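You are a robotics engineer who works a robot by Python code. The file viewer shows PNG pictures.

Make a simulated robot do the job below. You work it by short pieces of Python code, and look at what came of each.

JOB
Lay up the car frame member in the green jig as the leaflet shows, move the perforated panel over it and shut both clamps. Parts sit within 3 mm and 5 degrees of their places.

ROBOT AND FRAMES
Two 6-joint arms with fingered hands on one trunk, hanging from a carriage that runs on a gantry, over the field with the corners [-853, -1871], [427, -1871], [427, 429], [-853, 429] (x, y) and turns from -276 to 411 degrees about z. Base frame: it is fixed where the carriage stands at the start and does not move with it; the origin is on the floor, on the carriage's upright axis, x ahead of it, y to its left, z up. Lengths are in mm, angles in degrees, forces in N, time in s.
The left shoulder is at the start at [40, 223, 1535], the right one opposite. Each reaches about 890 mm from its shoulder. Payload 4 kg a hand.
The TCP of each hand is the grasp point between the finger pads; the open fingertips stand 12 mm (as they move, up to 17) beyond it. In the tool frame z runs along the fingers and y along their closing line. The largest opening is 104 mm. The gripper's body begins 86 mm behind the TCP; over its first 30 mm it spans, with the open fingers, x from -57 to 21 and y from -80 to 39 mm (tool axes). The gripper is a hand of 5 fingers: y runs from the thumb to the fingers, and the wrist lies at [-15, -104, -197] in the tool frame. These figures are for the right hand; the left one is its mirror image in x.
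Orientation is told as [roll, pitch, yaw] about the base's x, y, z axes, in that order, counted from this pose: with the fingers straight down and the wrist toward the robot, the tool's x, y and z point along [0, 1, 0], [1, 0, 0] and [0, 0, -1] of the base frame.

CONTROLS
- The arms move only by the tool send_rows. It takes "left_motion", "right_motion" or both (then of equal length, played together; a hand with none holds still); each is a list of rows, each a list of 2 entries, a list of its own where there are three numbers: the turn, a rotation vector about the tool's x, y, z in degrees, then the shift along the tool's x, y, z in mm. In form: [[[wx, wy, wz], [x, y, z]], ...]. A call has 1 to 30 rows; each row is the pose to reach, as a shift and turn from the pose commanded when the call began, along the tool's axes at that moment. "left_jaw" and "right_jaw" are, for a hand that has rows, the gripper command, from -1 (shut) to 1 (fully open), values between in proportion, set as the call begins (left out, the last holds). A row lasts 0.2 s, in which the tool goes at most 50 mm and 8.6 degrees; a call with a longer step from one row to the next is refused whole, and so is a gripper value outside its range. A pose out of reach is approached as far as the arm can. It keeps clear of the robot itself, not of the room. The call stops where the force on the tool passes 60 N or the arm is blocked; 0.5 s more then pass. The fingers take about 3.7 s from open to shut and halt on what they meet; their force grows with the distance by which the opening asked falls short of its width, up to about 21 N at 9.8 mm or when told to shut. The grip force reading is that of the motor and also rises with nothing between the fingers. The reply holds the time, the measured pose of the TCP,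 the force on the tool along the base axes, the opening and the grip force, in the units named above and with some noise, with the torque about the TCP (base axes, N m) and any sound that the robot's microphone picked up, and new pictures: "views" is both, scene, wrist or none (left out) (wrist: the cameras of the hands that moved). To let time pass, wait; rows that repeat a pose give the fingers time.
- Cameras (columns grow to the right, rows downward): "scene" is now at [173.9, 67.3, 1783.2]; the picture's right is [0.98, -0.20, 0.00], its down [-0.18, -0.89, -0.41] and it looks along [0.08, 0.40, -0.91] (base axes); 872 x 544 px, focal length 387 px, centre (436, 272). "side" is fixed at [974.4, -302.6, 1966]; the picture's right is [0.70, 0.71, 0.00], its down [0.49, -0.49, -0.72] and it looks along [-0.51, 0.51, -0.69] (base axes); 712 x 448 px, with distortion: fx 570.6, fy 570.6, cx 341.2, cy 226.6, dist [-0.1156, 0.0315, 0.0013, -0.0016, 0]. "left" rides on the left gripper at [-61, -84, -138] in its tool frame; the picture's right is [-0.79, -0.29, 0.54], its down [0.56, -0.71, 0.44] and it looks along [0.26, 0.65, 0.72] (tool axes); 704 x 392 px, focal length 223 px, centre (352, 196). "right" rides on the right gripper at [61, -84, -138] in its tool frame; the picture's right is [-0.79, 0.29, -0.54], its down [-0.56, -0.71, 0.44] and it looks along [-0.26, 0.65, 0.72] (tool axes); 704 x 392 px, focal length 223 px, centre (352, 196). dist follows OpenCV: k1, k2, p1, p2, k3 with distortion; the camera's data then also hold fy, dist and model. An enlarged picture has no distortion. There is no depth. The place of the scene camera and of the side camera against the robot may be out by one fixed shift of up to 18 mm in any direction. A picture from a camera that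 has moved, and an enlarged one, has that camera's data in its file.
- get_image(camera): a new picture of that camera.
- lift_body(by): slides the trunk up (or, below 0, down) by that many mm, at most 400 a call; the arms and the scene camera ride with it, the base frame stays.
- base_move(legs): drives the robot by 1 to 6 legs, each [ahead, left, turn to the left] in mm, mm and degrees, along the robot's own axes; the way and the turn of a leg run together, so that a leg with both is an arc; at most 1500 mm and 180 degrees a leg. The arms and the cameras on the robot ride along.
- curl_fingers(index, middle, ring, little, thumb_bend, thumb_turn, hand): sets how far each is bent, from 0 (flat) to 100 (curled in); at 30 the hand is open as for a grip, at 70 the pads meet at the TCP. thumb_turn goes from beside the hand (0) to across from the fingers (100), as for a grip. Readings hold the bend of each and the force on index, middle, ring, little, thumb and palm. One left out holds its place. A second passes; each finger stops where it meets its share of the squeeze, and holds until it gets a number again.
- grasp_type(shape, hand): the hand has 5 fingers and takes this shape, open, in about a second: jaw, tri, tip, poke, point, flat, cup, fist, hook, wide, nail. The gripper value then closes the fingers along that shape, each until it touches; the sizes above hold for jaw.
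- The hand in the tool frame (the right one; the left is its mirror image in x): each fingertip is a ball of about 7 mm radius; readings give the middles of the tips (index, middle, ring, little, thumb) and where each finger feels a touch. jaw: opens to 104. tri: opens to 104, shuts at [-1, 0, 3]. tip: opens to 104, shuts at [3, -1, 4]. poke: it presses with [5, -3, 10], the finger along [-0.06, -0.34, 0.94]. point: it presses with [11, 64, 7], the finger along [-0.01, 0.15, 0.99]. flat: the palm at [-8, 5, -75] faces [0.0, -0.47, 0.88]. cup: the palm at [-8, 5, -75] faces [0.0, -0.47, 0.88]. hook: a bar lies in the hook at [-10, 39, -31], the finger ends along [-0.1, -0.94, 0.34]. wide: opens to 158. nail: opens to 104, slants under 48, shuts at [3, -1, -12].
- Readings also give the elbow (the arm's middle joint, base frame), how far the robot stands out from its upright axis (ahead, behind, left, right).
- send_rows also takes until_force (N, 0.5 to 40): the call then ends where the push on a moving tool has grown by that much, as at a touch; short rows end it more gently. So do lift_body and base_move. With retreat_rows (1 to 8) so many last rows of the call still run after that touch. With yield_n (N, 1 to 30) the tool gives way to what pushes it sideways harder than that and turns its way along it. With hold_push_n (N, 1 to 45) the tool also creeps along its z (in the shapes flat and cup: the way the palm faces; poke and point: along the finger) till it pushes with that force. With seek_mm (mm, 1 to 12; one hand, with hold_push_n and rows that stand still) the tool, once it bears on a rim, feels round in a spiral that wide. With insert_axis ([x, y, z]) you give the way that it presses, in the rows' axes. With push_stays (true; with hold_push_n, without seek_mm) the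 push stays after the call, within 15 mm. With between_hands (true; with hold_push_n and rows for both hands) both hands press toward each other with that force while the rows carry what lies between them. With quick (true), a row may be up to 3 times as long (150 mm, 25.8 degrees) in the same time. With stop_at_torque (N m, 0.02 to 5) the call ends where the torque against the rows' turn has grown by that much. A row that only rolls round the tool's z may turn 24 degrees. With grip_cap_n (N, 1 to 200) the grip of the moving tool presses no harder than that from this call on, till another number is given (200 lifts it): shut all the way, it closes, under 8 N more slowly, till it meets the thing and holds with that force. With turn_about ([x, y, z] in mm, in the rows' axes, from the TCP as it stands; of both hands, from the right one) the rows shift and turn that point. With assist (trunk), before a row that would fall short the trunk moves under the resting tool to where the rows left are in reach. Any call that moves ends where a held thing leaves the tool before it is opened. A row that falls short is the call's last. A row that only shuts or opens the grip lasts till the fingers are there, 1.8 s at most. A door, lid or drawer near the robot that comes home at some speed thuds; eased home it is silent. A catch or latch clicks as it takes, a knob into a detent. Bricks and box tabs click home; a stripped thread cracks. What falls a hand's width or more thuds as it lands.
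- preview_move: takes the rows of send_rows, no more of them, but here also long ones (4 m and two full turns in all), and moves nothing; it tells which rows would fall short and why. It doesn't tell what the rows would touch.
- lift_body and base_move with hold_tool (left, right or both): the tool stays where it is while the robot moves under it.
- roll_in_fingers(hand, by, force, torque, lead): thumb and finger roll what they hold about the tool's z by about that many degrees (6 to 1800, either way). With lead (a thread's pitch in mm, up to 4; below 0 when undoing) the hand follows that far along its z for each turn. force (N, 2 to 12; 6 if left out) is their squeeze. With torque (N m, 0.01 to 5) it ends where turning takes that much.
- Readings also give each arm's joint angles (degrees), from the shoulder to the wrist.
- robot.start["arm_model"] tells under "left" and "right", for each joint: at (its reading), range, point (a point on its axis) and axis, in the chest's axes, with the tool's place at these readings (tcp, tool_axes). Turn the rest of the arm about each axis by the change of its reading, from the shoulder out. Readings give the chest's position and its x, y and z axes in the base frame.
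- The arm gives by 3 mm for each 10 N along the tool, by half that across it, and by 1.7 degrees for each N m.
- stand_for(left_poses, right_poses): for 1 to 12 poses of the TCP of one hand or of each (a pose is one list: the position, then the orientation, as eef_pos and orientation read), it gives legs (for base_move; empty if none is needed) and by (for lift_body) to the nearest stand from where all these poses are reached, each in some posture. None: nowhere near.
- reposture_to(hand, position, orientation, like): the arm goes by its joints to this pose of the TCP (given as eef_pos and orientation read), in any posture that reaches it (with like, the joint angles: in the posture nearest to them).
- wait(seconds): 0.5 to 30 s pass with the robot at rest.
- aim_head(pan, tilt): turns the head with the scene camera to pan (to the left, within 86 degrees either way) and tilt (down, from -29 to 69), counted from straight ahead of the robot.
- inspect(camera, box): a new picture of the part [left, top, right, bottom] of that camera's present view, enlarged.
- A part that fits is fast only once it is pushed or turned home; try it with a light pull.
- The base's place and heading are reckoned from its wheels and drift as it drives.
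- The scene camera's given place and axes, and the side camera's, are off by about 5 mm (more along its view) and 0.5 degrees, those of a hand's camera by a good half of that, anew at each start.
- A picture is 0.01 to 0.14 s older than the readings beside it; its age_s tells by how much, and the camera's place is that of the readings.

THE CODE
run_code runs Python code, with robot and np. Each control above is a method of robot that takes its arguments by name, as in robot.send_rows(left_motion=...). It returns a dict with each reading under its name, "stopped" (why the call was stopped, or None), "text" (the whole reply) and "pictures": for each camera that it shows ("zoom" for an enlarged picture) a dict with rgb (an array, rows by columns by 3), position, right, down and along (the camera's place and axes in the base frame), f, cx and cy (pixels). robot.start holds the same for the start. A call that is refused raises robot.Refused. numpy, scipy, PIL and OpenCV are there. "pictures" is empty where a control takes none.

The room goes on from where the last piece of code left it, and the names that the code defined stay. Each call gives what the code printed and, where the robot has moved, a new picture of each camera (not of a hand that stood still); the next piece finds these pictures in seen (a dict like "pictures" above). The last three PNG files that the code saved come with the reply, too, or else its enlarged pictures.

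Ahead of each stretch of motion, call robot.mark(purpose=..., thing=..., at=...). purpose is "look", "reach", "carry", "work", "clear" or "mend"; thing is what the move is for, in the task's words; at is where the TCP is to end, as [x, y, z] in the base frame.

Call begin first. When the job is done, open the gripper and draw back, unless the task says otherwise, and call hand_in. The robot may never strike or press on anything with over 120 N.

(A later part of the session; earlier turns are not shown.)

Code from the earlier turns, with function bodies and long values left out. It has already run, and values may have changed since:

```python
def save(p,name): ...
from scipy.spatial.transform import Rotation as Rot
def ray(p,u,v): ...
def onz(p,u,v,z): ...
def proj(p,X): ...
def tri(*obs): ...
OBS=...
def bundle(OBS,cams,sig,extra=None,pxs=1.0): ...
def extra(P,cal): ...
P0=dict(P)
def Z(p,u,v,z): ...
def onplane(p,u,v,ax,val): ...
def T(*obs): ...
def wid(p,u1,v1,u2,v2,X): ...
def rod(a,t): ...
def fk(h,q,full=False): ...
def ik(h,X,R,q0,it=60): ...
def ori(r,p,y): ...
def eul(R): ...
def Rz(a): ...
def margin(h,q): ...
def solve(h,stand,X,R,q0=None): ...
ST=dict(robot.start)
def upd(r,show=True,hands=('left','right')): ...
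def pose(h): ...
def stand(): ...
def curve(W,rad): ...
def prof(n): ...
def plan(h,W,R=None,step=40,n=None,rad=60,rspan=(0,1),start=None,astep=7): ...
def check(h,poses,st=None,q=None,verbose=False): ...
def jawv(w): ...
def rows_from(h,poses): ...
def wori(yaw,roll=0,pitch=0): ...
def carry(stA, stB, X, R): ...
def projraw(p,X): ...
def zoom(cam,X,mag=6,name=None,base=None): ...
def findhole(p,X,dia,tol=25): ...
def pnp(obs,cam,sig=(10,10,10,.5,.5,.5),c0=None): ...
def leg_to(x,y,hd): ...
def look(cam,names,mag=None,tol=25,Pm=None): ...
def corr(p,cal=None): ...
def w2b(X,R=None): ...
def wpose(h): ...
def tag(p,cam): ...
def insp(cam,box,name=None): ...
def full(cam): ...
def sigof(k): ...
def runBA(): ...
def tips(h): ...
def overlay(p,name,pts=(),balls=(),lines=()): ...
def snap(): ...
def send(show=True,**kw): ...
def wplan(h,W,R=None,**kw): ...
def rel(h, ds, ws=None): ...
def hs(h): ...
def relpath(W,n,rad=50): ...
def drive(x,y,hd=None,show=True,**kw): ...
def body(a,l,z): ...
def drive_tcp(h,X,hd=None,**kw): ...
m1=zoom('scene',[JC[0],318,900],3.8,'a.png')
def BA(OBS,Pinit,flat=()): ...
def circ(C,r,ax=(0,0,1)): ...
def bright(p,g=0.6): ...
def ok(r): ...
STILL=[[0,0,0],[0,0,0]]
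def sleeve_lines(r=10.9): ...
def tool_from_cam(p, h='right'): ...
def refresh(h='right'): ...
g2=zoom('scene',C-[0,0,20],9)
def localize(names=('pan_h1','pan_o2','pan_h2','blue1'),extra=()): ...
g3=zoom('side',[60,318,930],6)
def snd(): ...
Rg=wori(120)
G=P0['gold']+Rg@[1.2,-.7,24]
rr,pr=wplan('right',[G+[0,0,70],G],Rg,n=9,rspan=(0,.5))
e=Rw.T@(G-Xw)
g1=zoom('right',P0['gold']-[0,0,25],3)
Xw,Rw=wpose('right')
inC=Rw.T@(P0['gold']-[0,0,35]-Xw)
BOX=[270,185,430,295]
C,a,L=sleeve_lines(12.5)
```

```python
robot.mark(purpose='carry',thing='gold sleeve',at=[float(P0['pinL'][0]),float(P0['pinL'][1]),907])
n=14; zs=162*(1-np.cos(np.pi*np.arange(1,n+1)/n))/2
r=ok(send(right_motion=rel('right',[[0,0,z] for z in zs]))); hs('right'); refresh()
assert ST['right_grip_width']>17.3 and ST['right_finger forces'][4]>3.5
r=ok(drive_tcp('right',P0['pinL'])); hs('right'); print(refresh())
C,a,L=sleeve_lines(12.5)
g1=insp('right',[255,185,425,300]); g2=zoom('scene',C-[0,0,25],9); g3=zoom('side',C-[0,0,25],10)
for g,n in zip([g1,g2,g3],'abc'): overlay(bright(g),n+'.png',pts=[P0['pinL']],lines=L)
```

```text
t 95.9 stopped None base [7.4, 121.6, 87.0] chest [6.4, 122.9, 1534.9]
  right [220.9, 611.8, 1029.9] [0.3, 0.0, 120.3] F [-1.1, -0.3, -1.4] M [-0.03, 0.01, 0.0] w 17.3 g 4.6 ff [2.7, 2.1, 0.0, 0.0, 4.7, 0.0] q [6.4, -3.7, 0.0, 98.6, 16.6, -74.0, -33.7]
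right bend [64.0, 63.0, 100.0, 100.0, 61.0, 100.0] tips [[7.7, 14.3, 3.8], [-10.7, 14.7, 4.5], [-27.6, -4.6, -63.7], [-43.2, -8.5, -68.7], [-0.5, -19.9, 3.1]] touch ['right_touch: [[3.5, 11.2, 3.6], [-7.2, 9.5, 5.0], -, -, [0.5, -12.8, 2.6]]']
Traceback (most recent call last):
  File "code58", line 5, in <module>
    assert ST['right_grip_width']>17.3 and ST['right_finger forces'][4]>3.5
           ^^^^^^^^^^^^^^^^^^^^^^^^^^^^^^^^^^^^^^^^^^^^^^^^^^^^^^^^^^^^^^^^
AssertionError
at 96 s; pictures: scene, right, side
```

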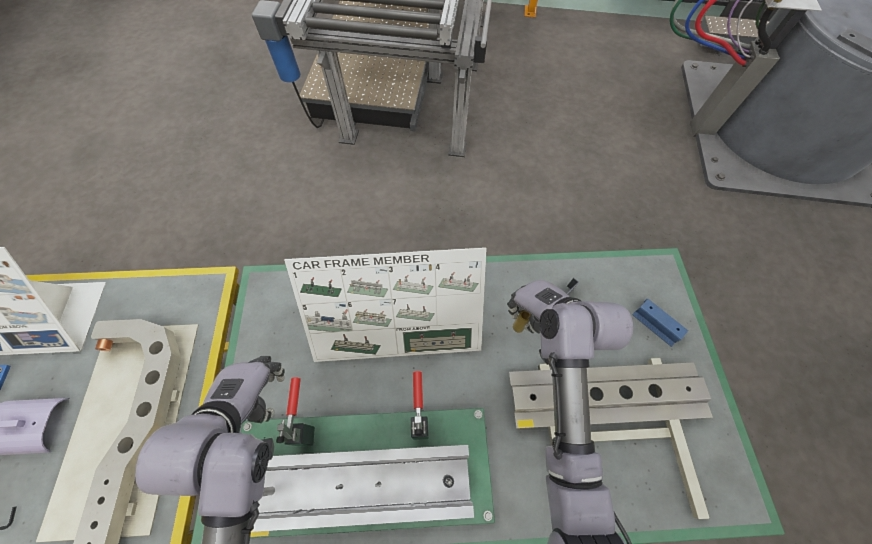

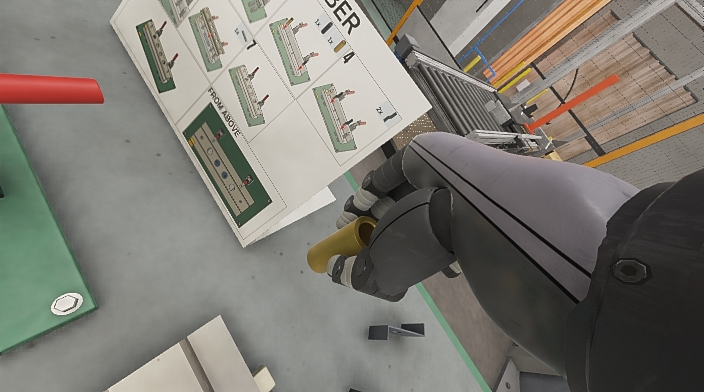

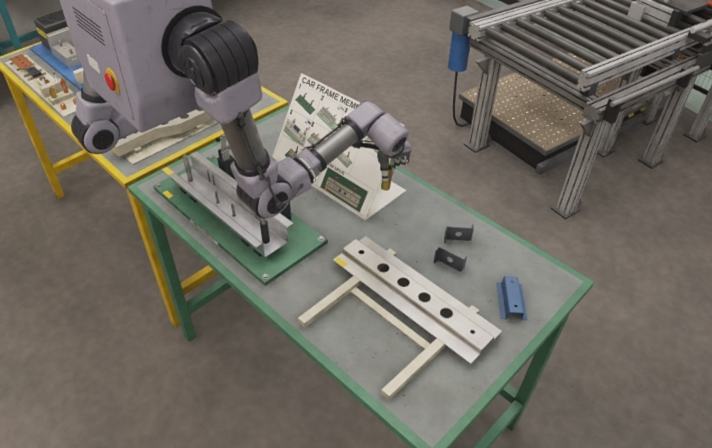

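```python
C,a,L=sleeve_lines(12.5); overlay(bright(insp('right',BOX)),'a.png',lines=L); overlay(bright(zoom('side',C,10)),'b.png',lines=L); overlay(bright(zoom('scene',C,10)),'c.png',lines=L)
```

```text
at 96 s; pictures: a.png, b.png, c.png
```

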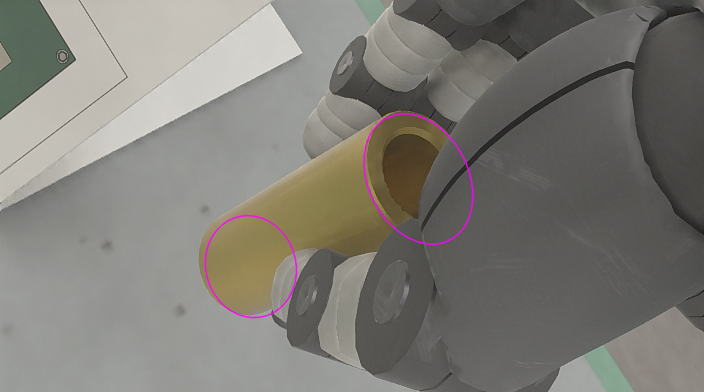

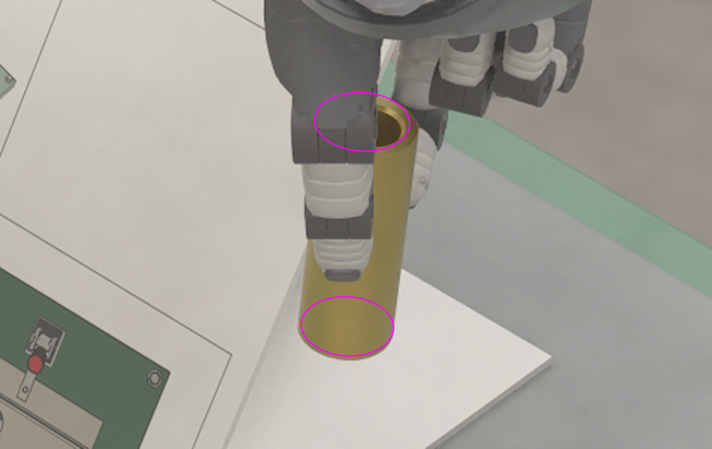

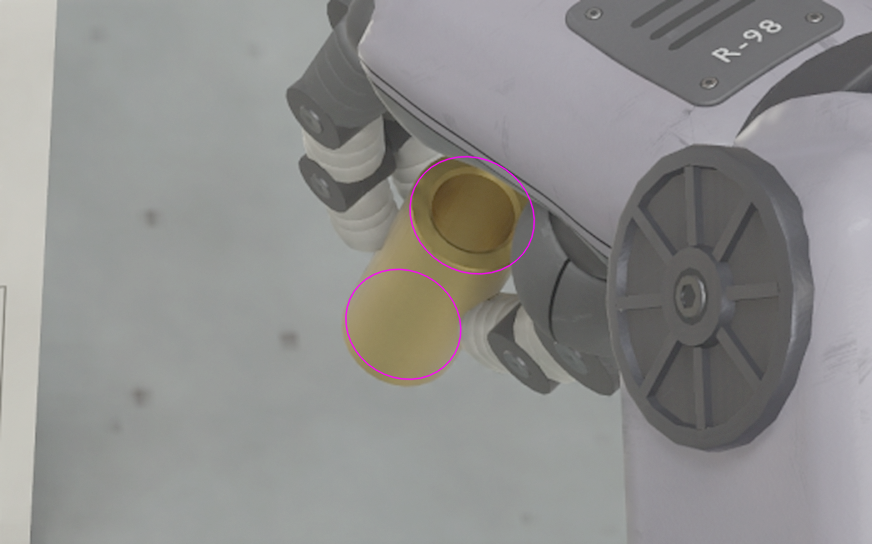

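```python
r=ok(drive_tcp('right',P0['pinL']+[1,0,0])); hs('right'); print(refresh())
C,a,L=sleeve_lines(12.5)
g1=insp('right',[255,185,425,300]); g2=zoom('scene',C-[0,0,25],9); g3=zoom('side',C-[0,0,25],10)
for g,n in zip([g1,g2,g3],'abc'): overlay(bright(g),n+'.png',pts=[P0['pinL']],lines=L)
```

```text
t 99.4 stopped None base [-531.4, -173.5, 87.4] chest [-531.2, -172.9, 1535.1]
  left [-794.9, 182.0, 1079.6] [-0.3, -0.1, 87.1] F [-0.1, -0.1, 0.3] M [0.0, 0.0, -0.01] w 43.6 g 0.1 ff [0.1, 0.0, 0.0, 0.1, 0.0, 0.0] q [-23.5, 4.1, 0.0, 131.6, 2.4, -70.9, 2.8]
  right [-317.6, 316.0, 1029.1] [0.3, 0.0, 120.4] F [0.5, 0.3, -1.7] M [-0.02, -0.02, 0.03] w 17.4 g 4.6 ff [2.6, 2.7, 0.0, 0.0, 5.0, 0.0] q [6.4, -3.7, 0.0, 98.6, 16.6, -73.9, -33.7]
right bend [64.0, 64.0, 100.0, 100.0, 61.0, 100.0] tips [[7.7, 14.3, 3.8], [-9.7, 15.0, 4.2], [-27.6, -4.6, -63.7], [-43.2, -8.5, -68.7], [-0.5, -19.9, 3.1]] touch ['right_touch: [[3.6, 11.2, 3.8], [-6.6, 9.4, 4.1], -, -, [0.2, -13.2, 2.4]]']
([-317.3, 315.5, 1028.6], [0.29, -0.09, 120.22])
at 99 s; pictures: scene, right, left, side, a.png, b.png, c.png
```

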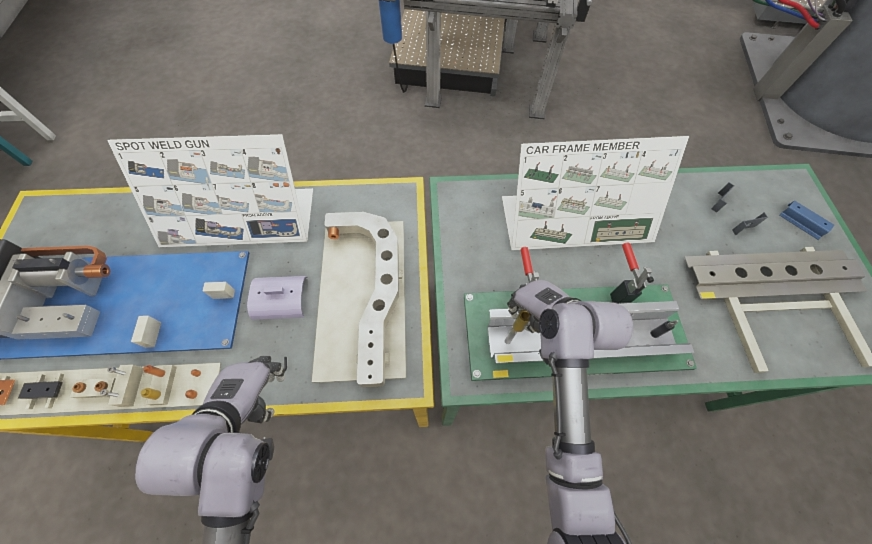

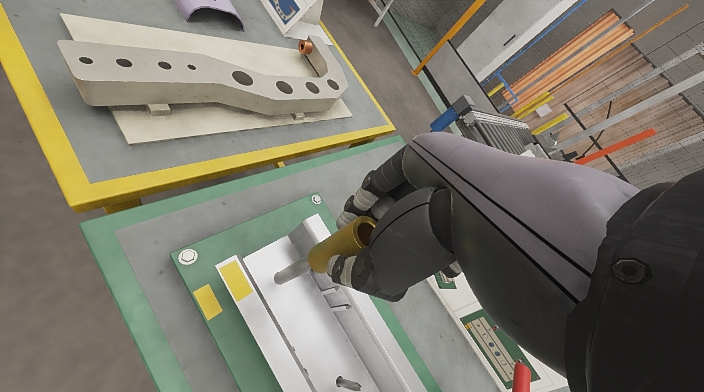

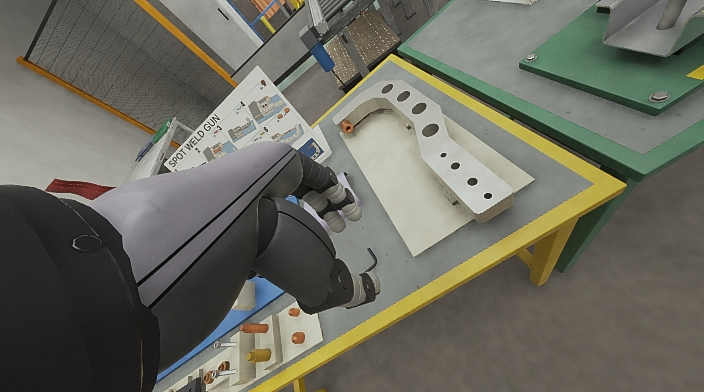

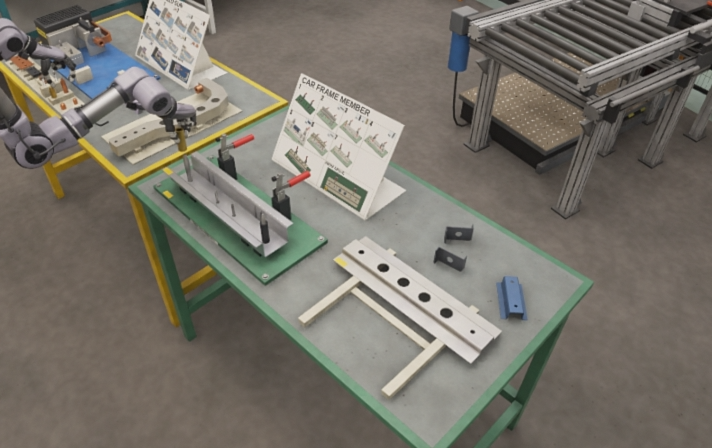

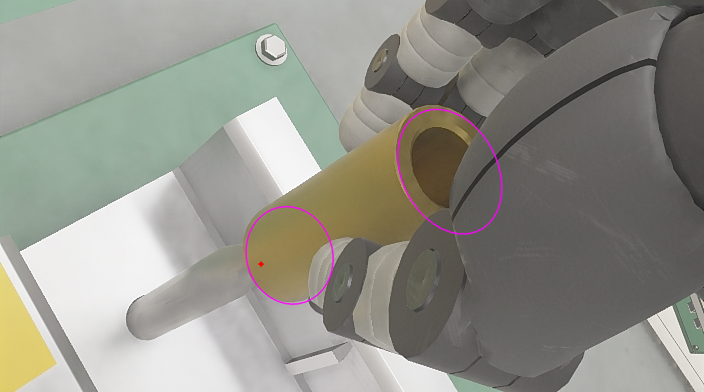

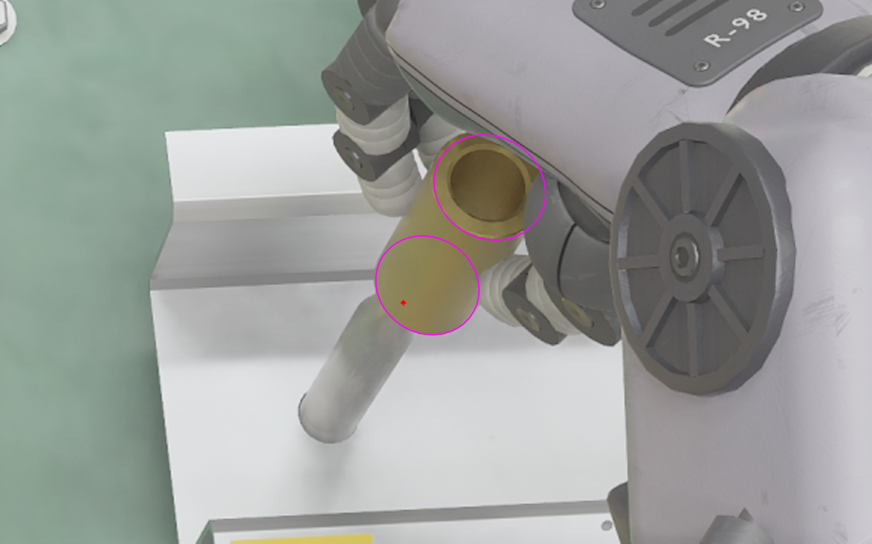

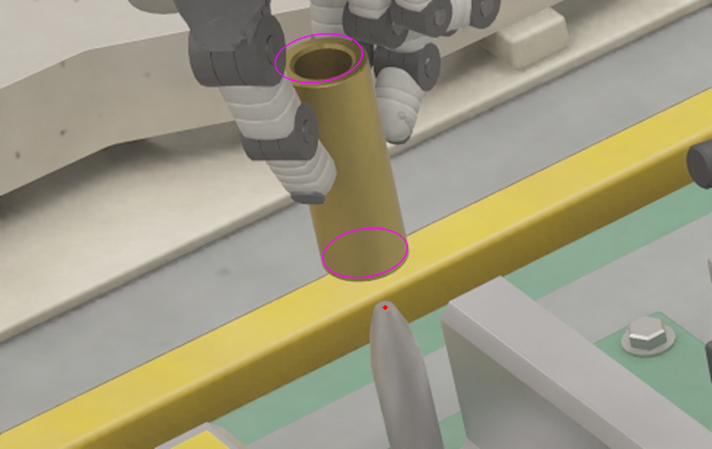

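```python
OBS['boltBL']=[(g3,647,326),(m1,47,137)]; OBS['j_BL']=[(g3,501,276),(m1,69,185)]
localize(names=('pan_h1','pan_o2'),extra=[('boltBL',g1,272.5,46),('j_BL',g1,276,97),('j_BL',g2,165,132)])
top,e1=T((g2,488,184),(g3,323.5,62)); bot,e2=T((g2,427,286),(g3,364,255),(g1,287,254)); print(top,e1,bot,e2,P0['pinL'],P0['j_BL'])
Xw,Rw=wpose('right'); a=(top-bot)/np.linalg.norm(top-bot); w=np.cross(a,[0,0,1]); b2=Xw+Rot.from_rotvec(w).apply(bot-Xw); al=P0['pinL']-b2; al[2]=0; print(np.degrees(w),al)
assert np.linalg.norm(al)<6 and np.degrees(np.linalg.norm(w))<4
dz=bot[2]-862.3
zs=[-4,-8,-13]+list(np.linspace(-18,-dz+3,21))+[-dz+1,-dz-1,-dz-3]
ds=[al*min(1,(i+1)/3)+[0,0,z] for i,z in enumerate(zs)]; ws=[np.degrees(w)*min(1,(i+1)/3) for i in range(len(zs))]
r=send(right_motion=rel('right',ds,ws),until_force=3); hs('right'); print(Xw[2]-dz)
L=[circ([*P0['pinL'][:2],932.3],12.5),circ([*P0['pinL'][:2],862.3],12.5)]
overlay(bright(zoom('scene',[-317,318,910],8)),'a.png',lines=L)
```

```text
scene pan_h1 [-1.27  0.12  0.  ]
scene pan_o2 [-1.56  0.08  0.  ]
drift [ 0.78 -0.99  0.01] [('boltBL', 0.58), ('j_BL', 0.08), ('j_BL', 0.08)]
[-315.01  314.79 1052.43] [0.1, 0.1] [-315.18  313.23  983.63] [0.1, 0.2, 0.3] [-317.52  317.15  961.17] [-362.87  380.74  916.36]
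[ 1.3  -0.14  0.  ] [-2.45  2.9   0.  ]
t 105.5 stopped stopped in row 27 (right hand): the force on the tool changed by as much as was asked; the commanded pose now lies on the row's line, as far along as the tool got base [-531.7, -173.7, 87.4] chest [-531.4, -173.1, 1535.1]
  right [-319.1, 320.0, 907.7] [-0.4, -1.0, 120.3] F [0.0, 0.7, -0.5] M [-0.04, -0.02, 0.01] w 16.8 g 4.5 ff [2.5, 2.5, 0.0, 0.0, 5.0, 0.0] q [8.1, -2.8, 0.0, 74.4, 21.7, -51.5, -42.4]
right bend [64.0, 65.0, 100.0, 100.0, 62.0, 100.0] tips [[7.7, 14.3, 3.8], [-9.8, 14.8, 4.4], [-27.6, -4.6, -63.7], [-43.2, -8.5, -68.7], [0.8, -20.3, 3.3]] touch ['right_touch: [[4.1, 9.9, 3.8], [-6.3, 10.0, 4.2], -, -, [0.0, -14.1, 2.5]]']
907.2730402619543
at 105 s; pictures: scene, right, side, a.png
```

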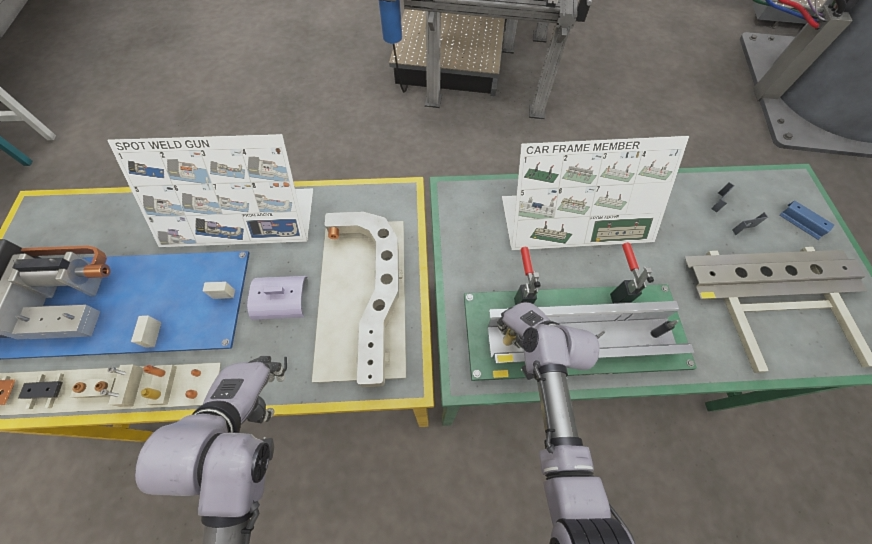

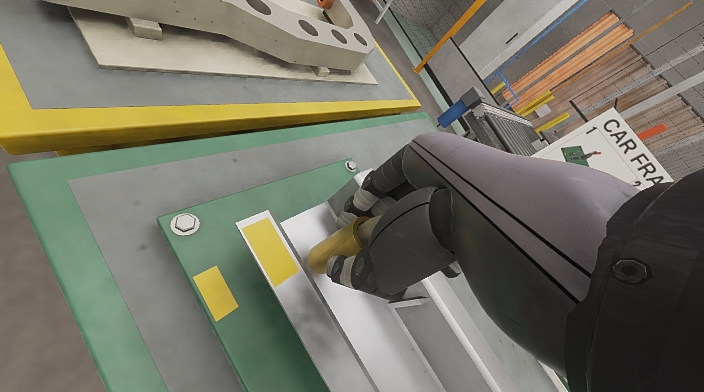

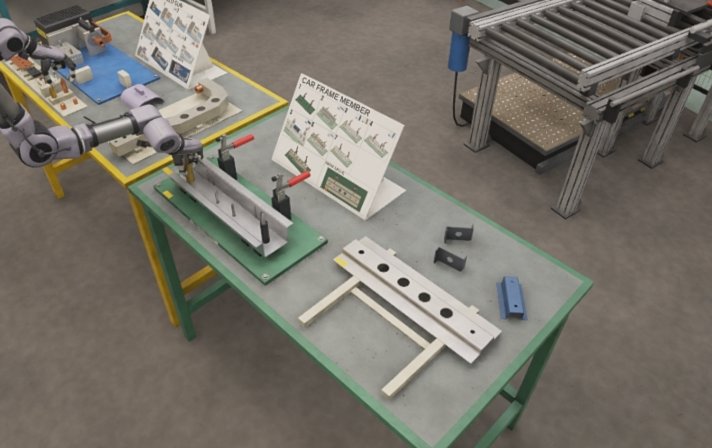

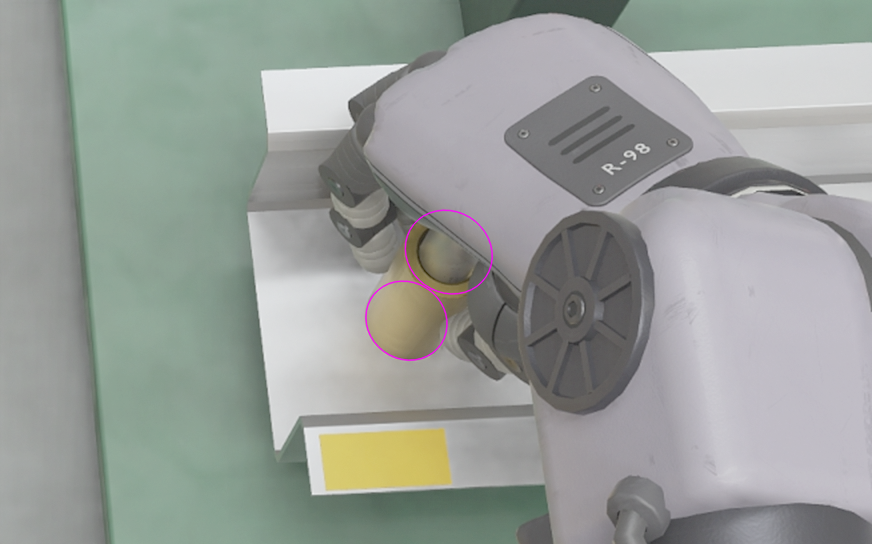

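```python
robot.mark(purpose='clear',thing='gold sleeve',at=[-319,320,1025])
r=ok(send(right_motion=[STILL],right_jaw=jawv(30),grip_cap_n=200)); hs('right')
def web(k):
    c=(P0[k+'2']+P0[k+'3'])/2; d=P0[k+'2']-P0[k+'3']; return c,np.degrees(np.arctan2(d[1],d[0]))+90
cA,yA=web('A'); cB,yB=web('B'); print(cA,yA,cB,yB)
Xw=wpose('right')[0]
rr,pr=wplan('right',[[Xw[0],Xw[1],1025]],wori(yA),rspan=(.4,1)); check('right',pr)
r=ok(send(right_motion=rr))
robot.mark(purpose='reach',thing='first bulkhead',at=[float(cA[0]),float(cA[1]),866])
r=ok(drive_tcp('right',cA)); print(refresh())
def zl(k): return [[P0[k+i] for i in '1234']]
g1=zoom('right',cA,3); overlay(bright(g1),'a.png',pts=zl('A')[0])
overlay(bright(zoom('side',[-317,318,910],8)),'b.png',lines=L)
```

```text
t 107.2 stopped None base [-531.6, -173.7, 87.3] chest [-532.2, -172.6, 1534.5]
  right [-318.7, 316.4, 907.4] [-0.4, -1.0, 120.3] F [1.3, -5.0, 1.8] M [0.12, 0.0, -0.03] w 28.6 g 0.0 ff [0.0, 5.7, 0.0, 0.1, 0.1, 0.0] q [7.8, -2.7, 0.0, 74.8, 21.8, -51.5, -42.5]
right bend [58.0, 60.0, 95.0, 96.0, 60.0, 100.0] tips [[8.2, 22.1, 3.7], [-9.8, 21.3, 3.3], [-25.7, -7.2, -55.7], [-42.9, -9.6, -61.5], [-0.2, -23.3, 3.1]] touch ['right_mean force: [0.83, -2.14, 0.65]', 'right_touch: [-, [-14.2, 41.1, -3.9], -, -, -]']
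[397.12 735.12 869.1 ] 130.36351574247647 [440.73 638.58 869.11] 98.01237421625909
right ok True rows 5 max dq 8.9 margin 20.0 min|j6| 54.3 end [  8.41  -1.33   0.    96.32  23.62 -77.22 -42.8 ]
t 108.7 stopped None base [-531.7, -173.7, 87.4] chest [-532.5, -172.1, 1534.5]
  right [-319.1, 318.0, 1024.9] [-0.5, -0.1, 130.3] F [-0.8, -0.6, 0.2] M [0.0, 0.02, 0.01] w 28.4 g 0.2 ff [0.1, 0.0, 0.0, 0.0, 0.0, 0.0] q [8.4, -1.7, 0.0, 96.2, 23.1, -76.8, -43.1]
t 113.3 stopped None base [176.1, 241.4, 87.2] chest [177.2, 241.5, 1534.1]
  left [-87.5, 596.1, 1080.2] [-0.3, -0.1, 87.0] F [0.2, -0.1, 0.7] M [-0.02, 0.0, 0.01] w 43.6 g 0.2 ff [0.0, 0.1, 0.0, 0.1, 0.0, 0.0] q [-23.5, 4.1, 0.0, 131.6, 2.4, -70.9, 2.8]
  right [390.1, 731.5, 1024.7] [-0.4, 0.0, 130.2] F [0.3, -0.2, 0.4] M [0.0, 0.04, 0.01] w 28.4 g 0.0 ff [0.0, 0.0, 0.0, 0.0, 0.1, 0.1] q [8.5, -1.7, 0.0, 96.1, 23.1, -76.9, -43.1]
([390.5, 731.8, 1024.4], [-0.36, -0.08, 130.22])
at 113 s; pictures: scene, right, left, side, a.png, b.png
```

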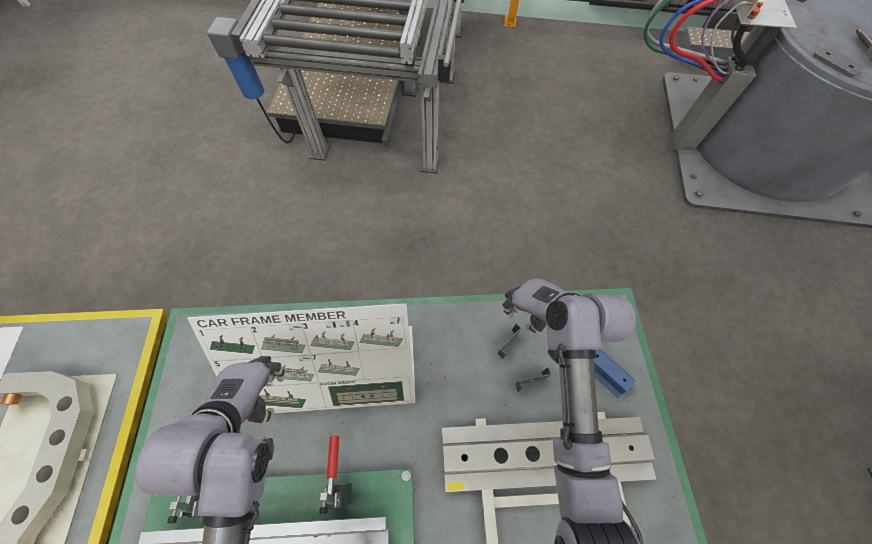

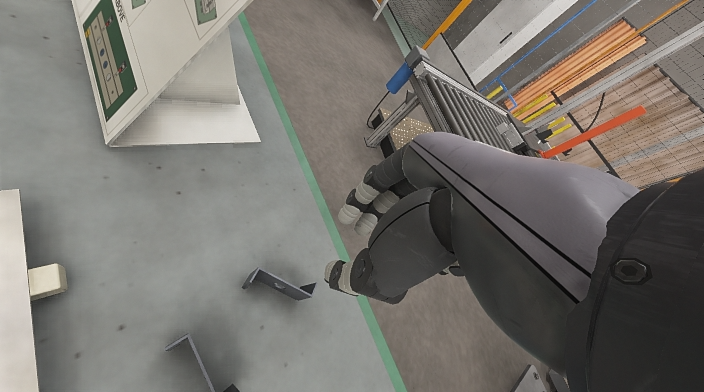

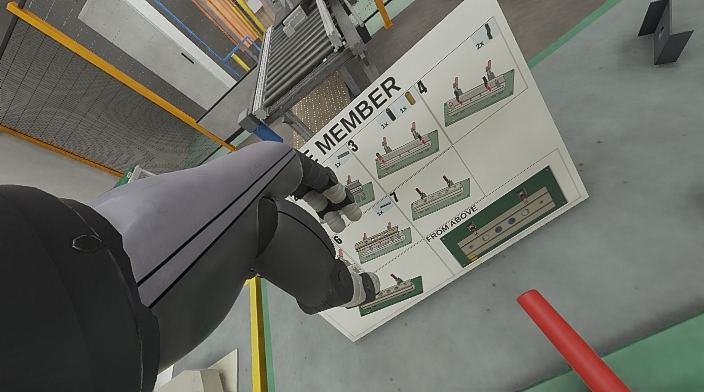

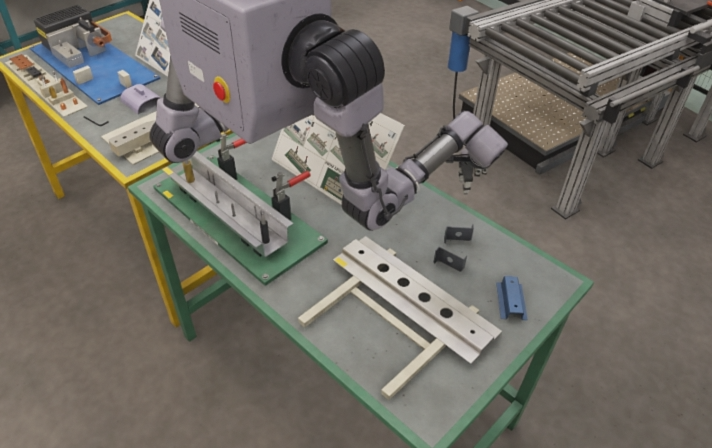

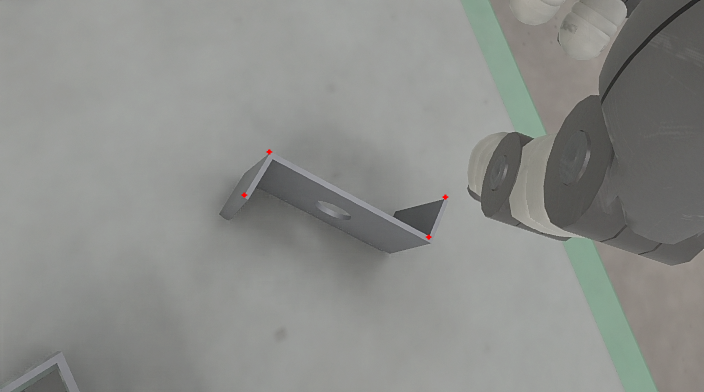

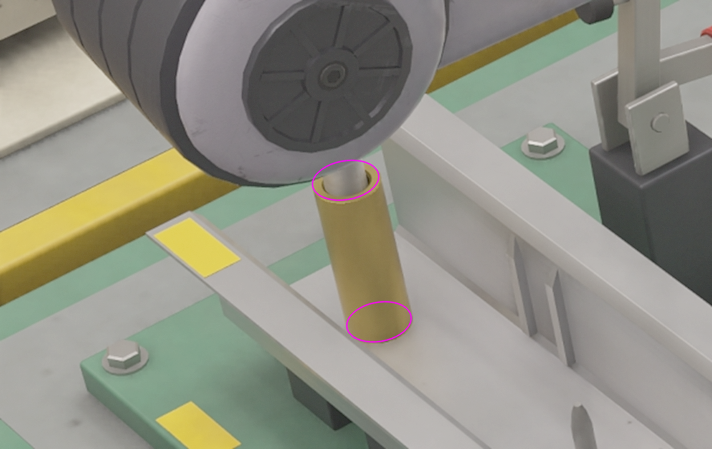

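```python
localize(names=('pan_h1','pan_o2','pan_h2','blue2'),extra=[('A1',g1,446,198),('A2',g1,429.5,241),('A3',g1,270.5,155),('A4',g1,246,197.5)])
cA,yA=web('A'); print(cA,yA)
Rg=wori(yA); G=cA+Rg@[1.0,0,4.0]
rr,pr=wplan('right',[G+[0,0,70],G],Rg,n=9,rspan=(0,.5)); check('right',pr)
r=ok(send(right_motion=rr,right_jaw=jawv(18))); refresh()
Xw,Rw=wpose('right'); e=Rw.T@(G-Xw); print('err in tool',e)
r=ok(send(right_motion=[[[0,0,0],(e*.7).tolist()]]*6,right_jaw=-1,grip_cap_n=7)); hs('right'); refresh()
g1=insp('right',[270,170,470,330]); overlay(bright(g1),'a.png',pts=zl('A')[0]); overlay(bright(zoom('side',cA,9)),'b.png',pts=zl('A')[0])
```

```text
scene pan_h1 [ 1.47 -1.06  0.  ]
scene pan_o2 [ 1.48 -1.    0.  ]
scene pan_h2 [ 1.43 -0.97  0.  ]
scene blue2 [ 1.43 -0.92  0.  ]
drift [-0.75 -0.52 -0.01] [('A1', 0.53), ('A2', 0.56), ('A3', 0.13), ('A4', 0.23)]
[397.05 735.05 869.1 ] 130.30865852457737
right ok True rows 9 max dq 6.0 margin 21.8 min|j6| 50.0 end [ 15.1    0.34   0.    58.77  32.92 -50.   -59.29]
t 115.4 stopped None base [176.4, 241.5, 87.2] chest [177.3, 241.7, 1534.1]
  right [396.2, 735.4, 866.3] [-0.1, 0.1, 130.2] F [0.0, 0.3, -0.5] M [0.01, -0.02, -0.01] w 18.3 g 0.1 ff [0.0, 0.0, 0.0, 0.1, 0.0, 0.0] q [15.3, 0.1, 0.0, 58.4, 32.6, -49.9, -59.3]
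err in tool [-1.09  1.14 -0.3 ]
t 117.1 stopped None base [176.4, 241.5, 87.2] chest [177.3, 241.6, 1534.2]
  right [396.8, 736.1, 864.9] [-0.1, 0.1, 130.2] F [-0.4, -0.2, 0.6] M [-0.01, -0.01, -0.01] w 0.0 g 7.2 ff [4.3, 2.8, 0.0, 0.1, 7.2, 0.0] q [15.5, 0.1, 0.0, 58.2, 32.6, -49.8, -59.3]
right bend [69.0, 70.0, 99.0, 99.0, 70.0, 100.0] tips [[6.1, 5.0, 5.4], [-10.3, 6.4, 4.0], [-26.8, -6.8, -60.8], [-41.8, -9.6, -66.0], [-0.4, -6.6, 3.2]] touch ['right_mean force: [0.0, -0.17, 0.22]', 'right_touch: [[6.5, 0.1, 4.7], [-10.8, -0.6, 3.8], -, -, [0.0, -1.6, 4.0]]']
at 117 s; pictures: scene, right, side, a.png, b.png
```

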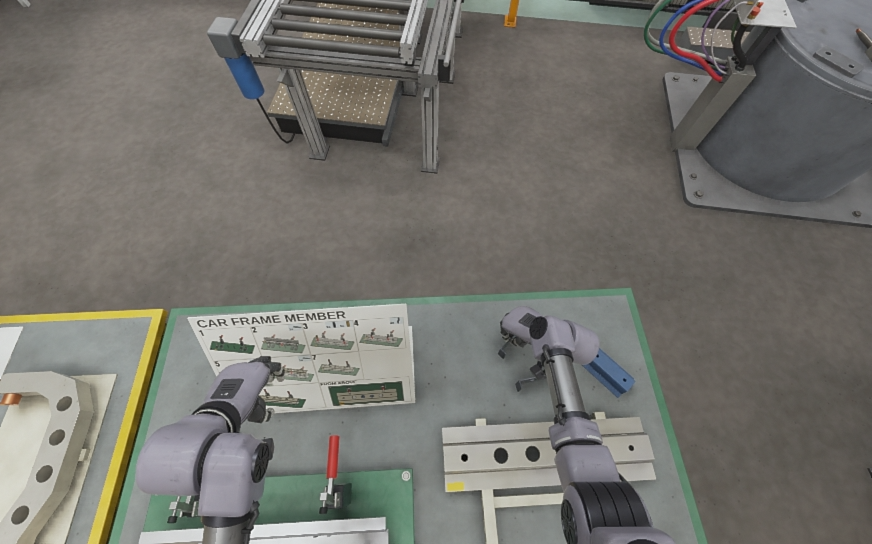

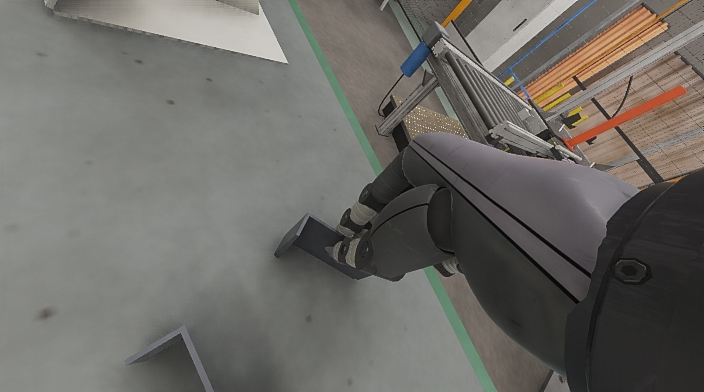

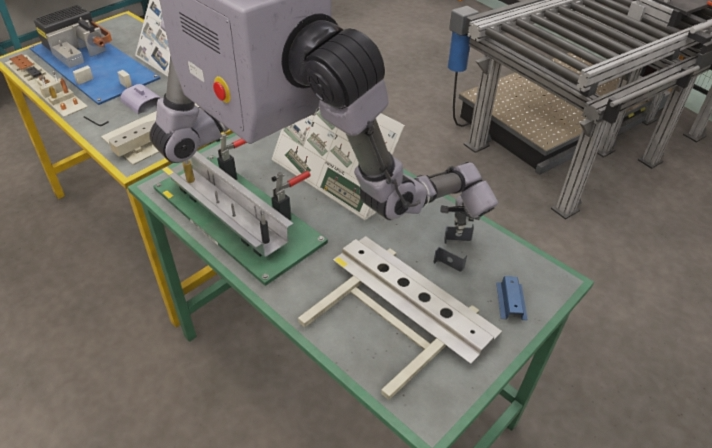

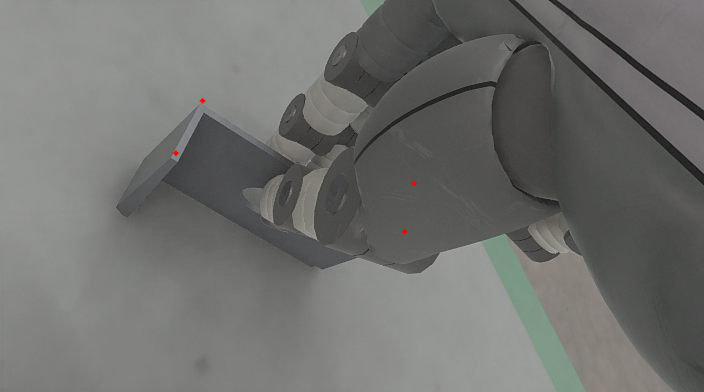

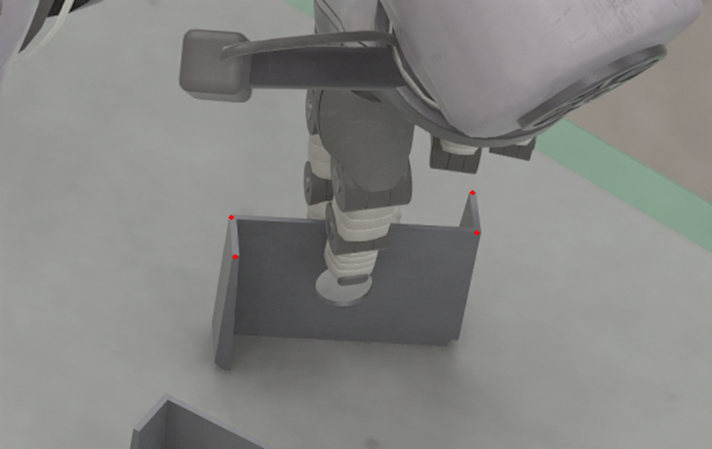

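```python
JC=(P0['pinL']+P0['pinR'])/2; JY=np.degrees(np.arctan2(*(P0['pinR']-P0['pinL'])[1::-1])); print(JC,JY)
# bulkhead model in own frame: origin top centre of web, x along web (toward corner 3), y closing dir, z down
Rb=wori(yA); BM=np.array([Rb.T@(P0['A'+i]-cA) for i in '1234']); Rb2=wori(yB); BM2=np.array([Rb2.T@(P0['B'+i]-cB) for i in '1234']); print(BM,BM2)
BM=np.array([[-38.2,17.7,0],[-38.2,0,0],[38.2,0,0],[38.2,-17.7,0]])
Xw,Rw=wpose('right'); inX=Rw.T@(cA-Xw); inR=Rw.T@Rb; print(inX)
def blines(X,R):
    t=X+BM@R.T; b=X+(BM+[0,0,50])@R.T
    return [list(t),list(b)]+[[t[i],b[i]] for i in range(4)]
def held():
    Xw,Rw=wpose('right'); return Xw+Rw@inX,Rw@inR
robot.mark(purpose='carry',thing='first bulkhead',at=[float(JC[0]-115),float(JC[1]),908])
rr,pr=wplan('right',[Xw+[0,0,80],body(470,-170,1065)],wori(180),rspan=(.15,1),n=14); check('right',pr)
print(robot.preview_move(right_motion=rr)['text'][:60])
r=ok(send(right_motion=rr)); hs('right'); refresh()
X,R=held(); L=blines(X,R)
overlay(bright(insp('right',[250,170,450,330])),'a.png',lines=L); overlay(bright(zoom('side',X-[0,0,20],9)),'b.png',lines=L); overlay(bright(zoom('scene',X-[0,0,20],7)),'c.png',lines=L)
```

```text
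[-132.58  317.45  961.16] 0.10032842020382497
[[-38.43  18.28  -0.08]
 [-38.38   0.    -0.01]
 [ 38.38   0.     0.01]
 [ 37.9  -17.84  -0.01]] [[-38.17  17.91   0.04]
 [-38.07   0.    -0.01]
 [ 38.34  -0.01   0.  ]
 [ 38.44 -17.81  -0.01]]
[ 0.05  1.38 -4.6 ]
right ok True rows 14 max dq 5.6 margin 6.8 min|j6| 51.0 end [  18.38    0.46    0.     92.55   39.72 -108.21  -79.16]
every row is in reach
right fingertips at the last pose, as 
t 120.5 stopped None base [176.4, 241.5, 87.2] chest [177.4, 241.6, 1534.1]
  right [367.5, 704.5, 1067.3] [0.2, 0.1, -179.9] F [0.1, 0.5, -1.3] M [0.0, 0.02, 0.03] w 0.0 g 6.5 ff [4.6, 2.9, 0.0, 0.1, 7.4, 0.0] q [18.7, 0.0, 0.0, 92.2, 39.2, -108.4, -79.2]
right bend [70.0, 70.0, 100.0, 100.0, 70.0, 100.0] tips [[5.9, 5.6, 4.0], [-10.1, 4.5, 4.0], [-27.4, -3.7, -65.9], [-42.8, -6.4, -70.4], [-0.4, -6.6, 3.2]] touch ['right_touch: [[6.5, 0.2, 4.4], [-10.1, 0.6, 4.7], -, -, [0.1, -2.1, 3.4]]']
at 120 s; pictures: scene, right, side, a.png, b.png, c.png
```

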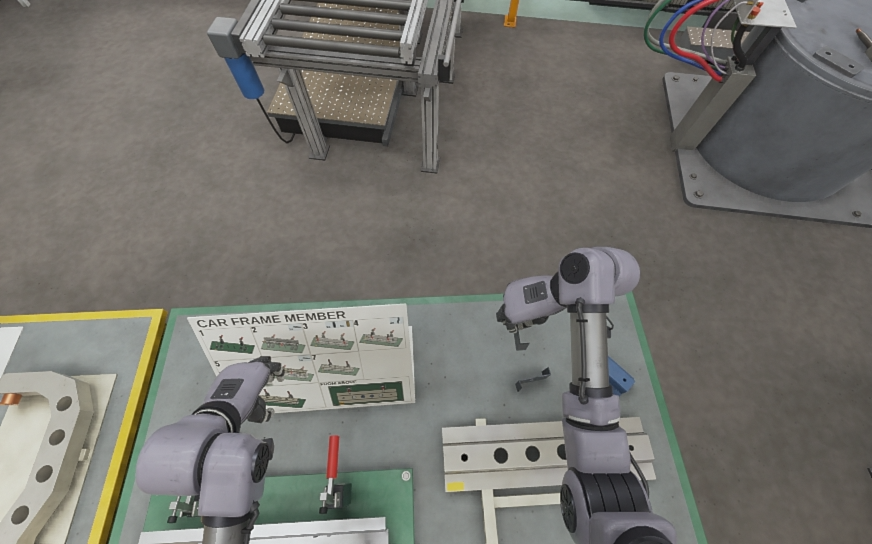

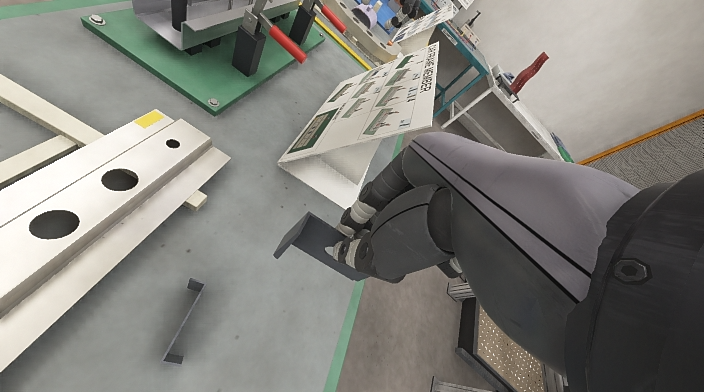

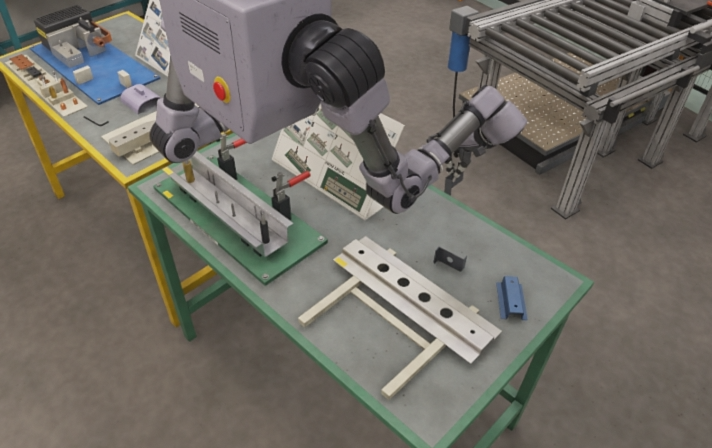

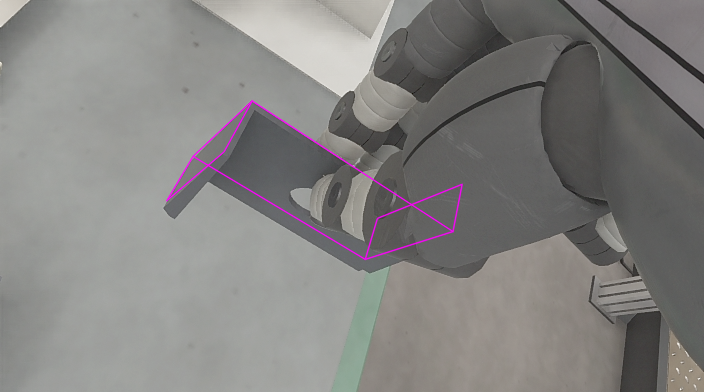

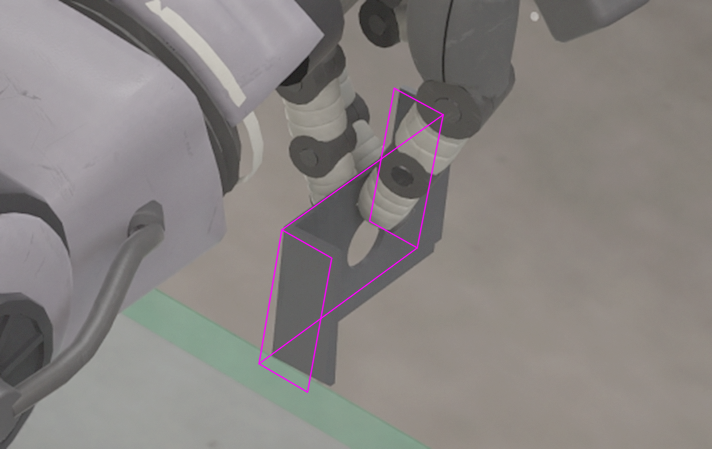

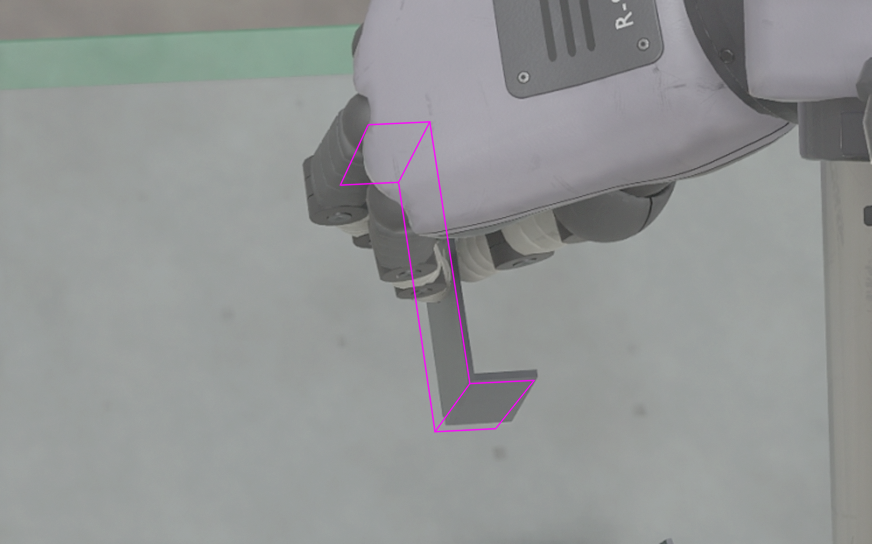

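```python
inX=np.array([-.8,-.3,-4.8])
TA=JC+Rz(JY)@np.array([-115,0,0.]); TA[2]=912.3
r=ok(drive_tcp('right',TA,show=False)); refresh()
Xw,Rw=wpose('right'); d=np.array([TA[0]-.5,TA[1]-.8,973])-Xw
r=ok(send(right_motion=rel('right',relpath([d],7)))); hs('right'); refresh()
X,R=held(); L=blines(X,R); LT=blines(TA,wori(180+JY))
g1=insp('right',[230,190,420,330]); g2=zoom('scene',X-[0,0,50],7); g3=zoom('side',X-[0,0,50],9)
for g,n in zip([g1,g2,g3],'abc'): overlay(bright(g,.7),n+'.png',pts=L[0]+L[1],lines=LT[1:2])
```

```text
t 126.1 stopped None base [-442.4, -144.5, 87.2] chest [-443.5, -146.4, 1535.7]
  right [-246.0, 318.9, 975.5] [0.2, 0.1, -179.8] F [-0.8, 0.0, -0.6] M [0.0, 0.01, 0.01] w 0.0 g 7.0 ff [4.7, 2.5, 0.0, 0.0, 7.3, 0.0] q [19.1, 0.6, 0.0, 74.8, 37.6, -95.1, -90.0]
right bend [70.0, 70.0, 100.0, 100.0, 70.0, 100.0] tips [[5.9, 5.6, 4.0], [-10.1, 4.5, 4.0], [-27.4, -3.7, -65.9], [-42.8, -6.4, -70.4], [-0.4, -6.6, 3.2]] touch ['right_touch: [[5.9, -0.3, 4.4], [-9.6, -0.2, 4.2], -, -, [-0.2, -2.6, 2.5]]']
at 126 s; pictures: scene, right, left, side, a.png, b.png, c.png
```

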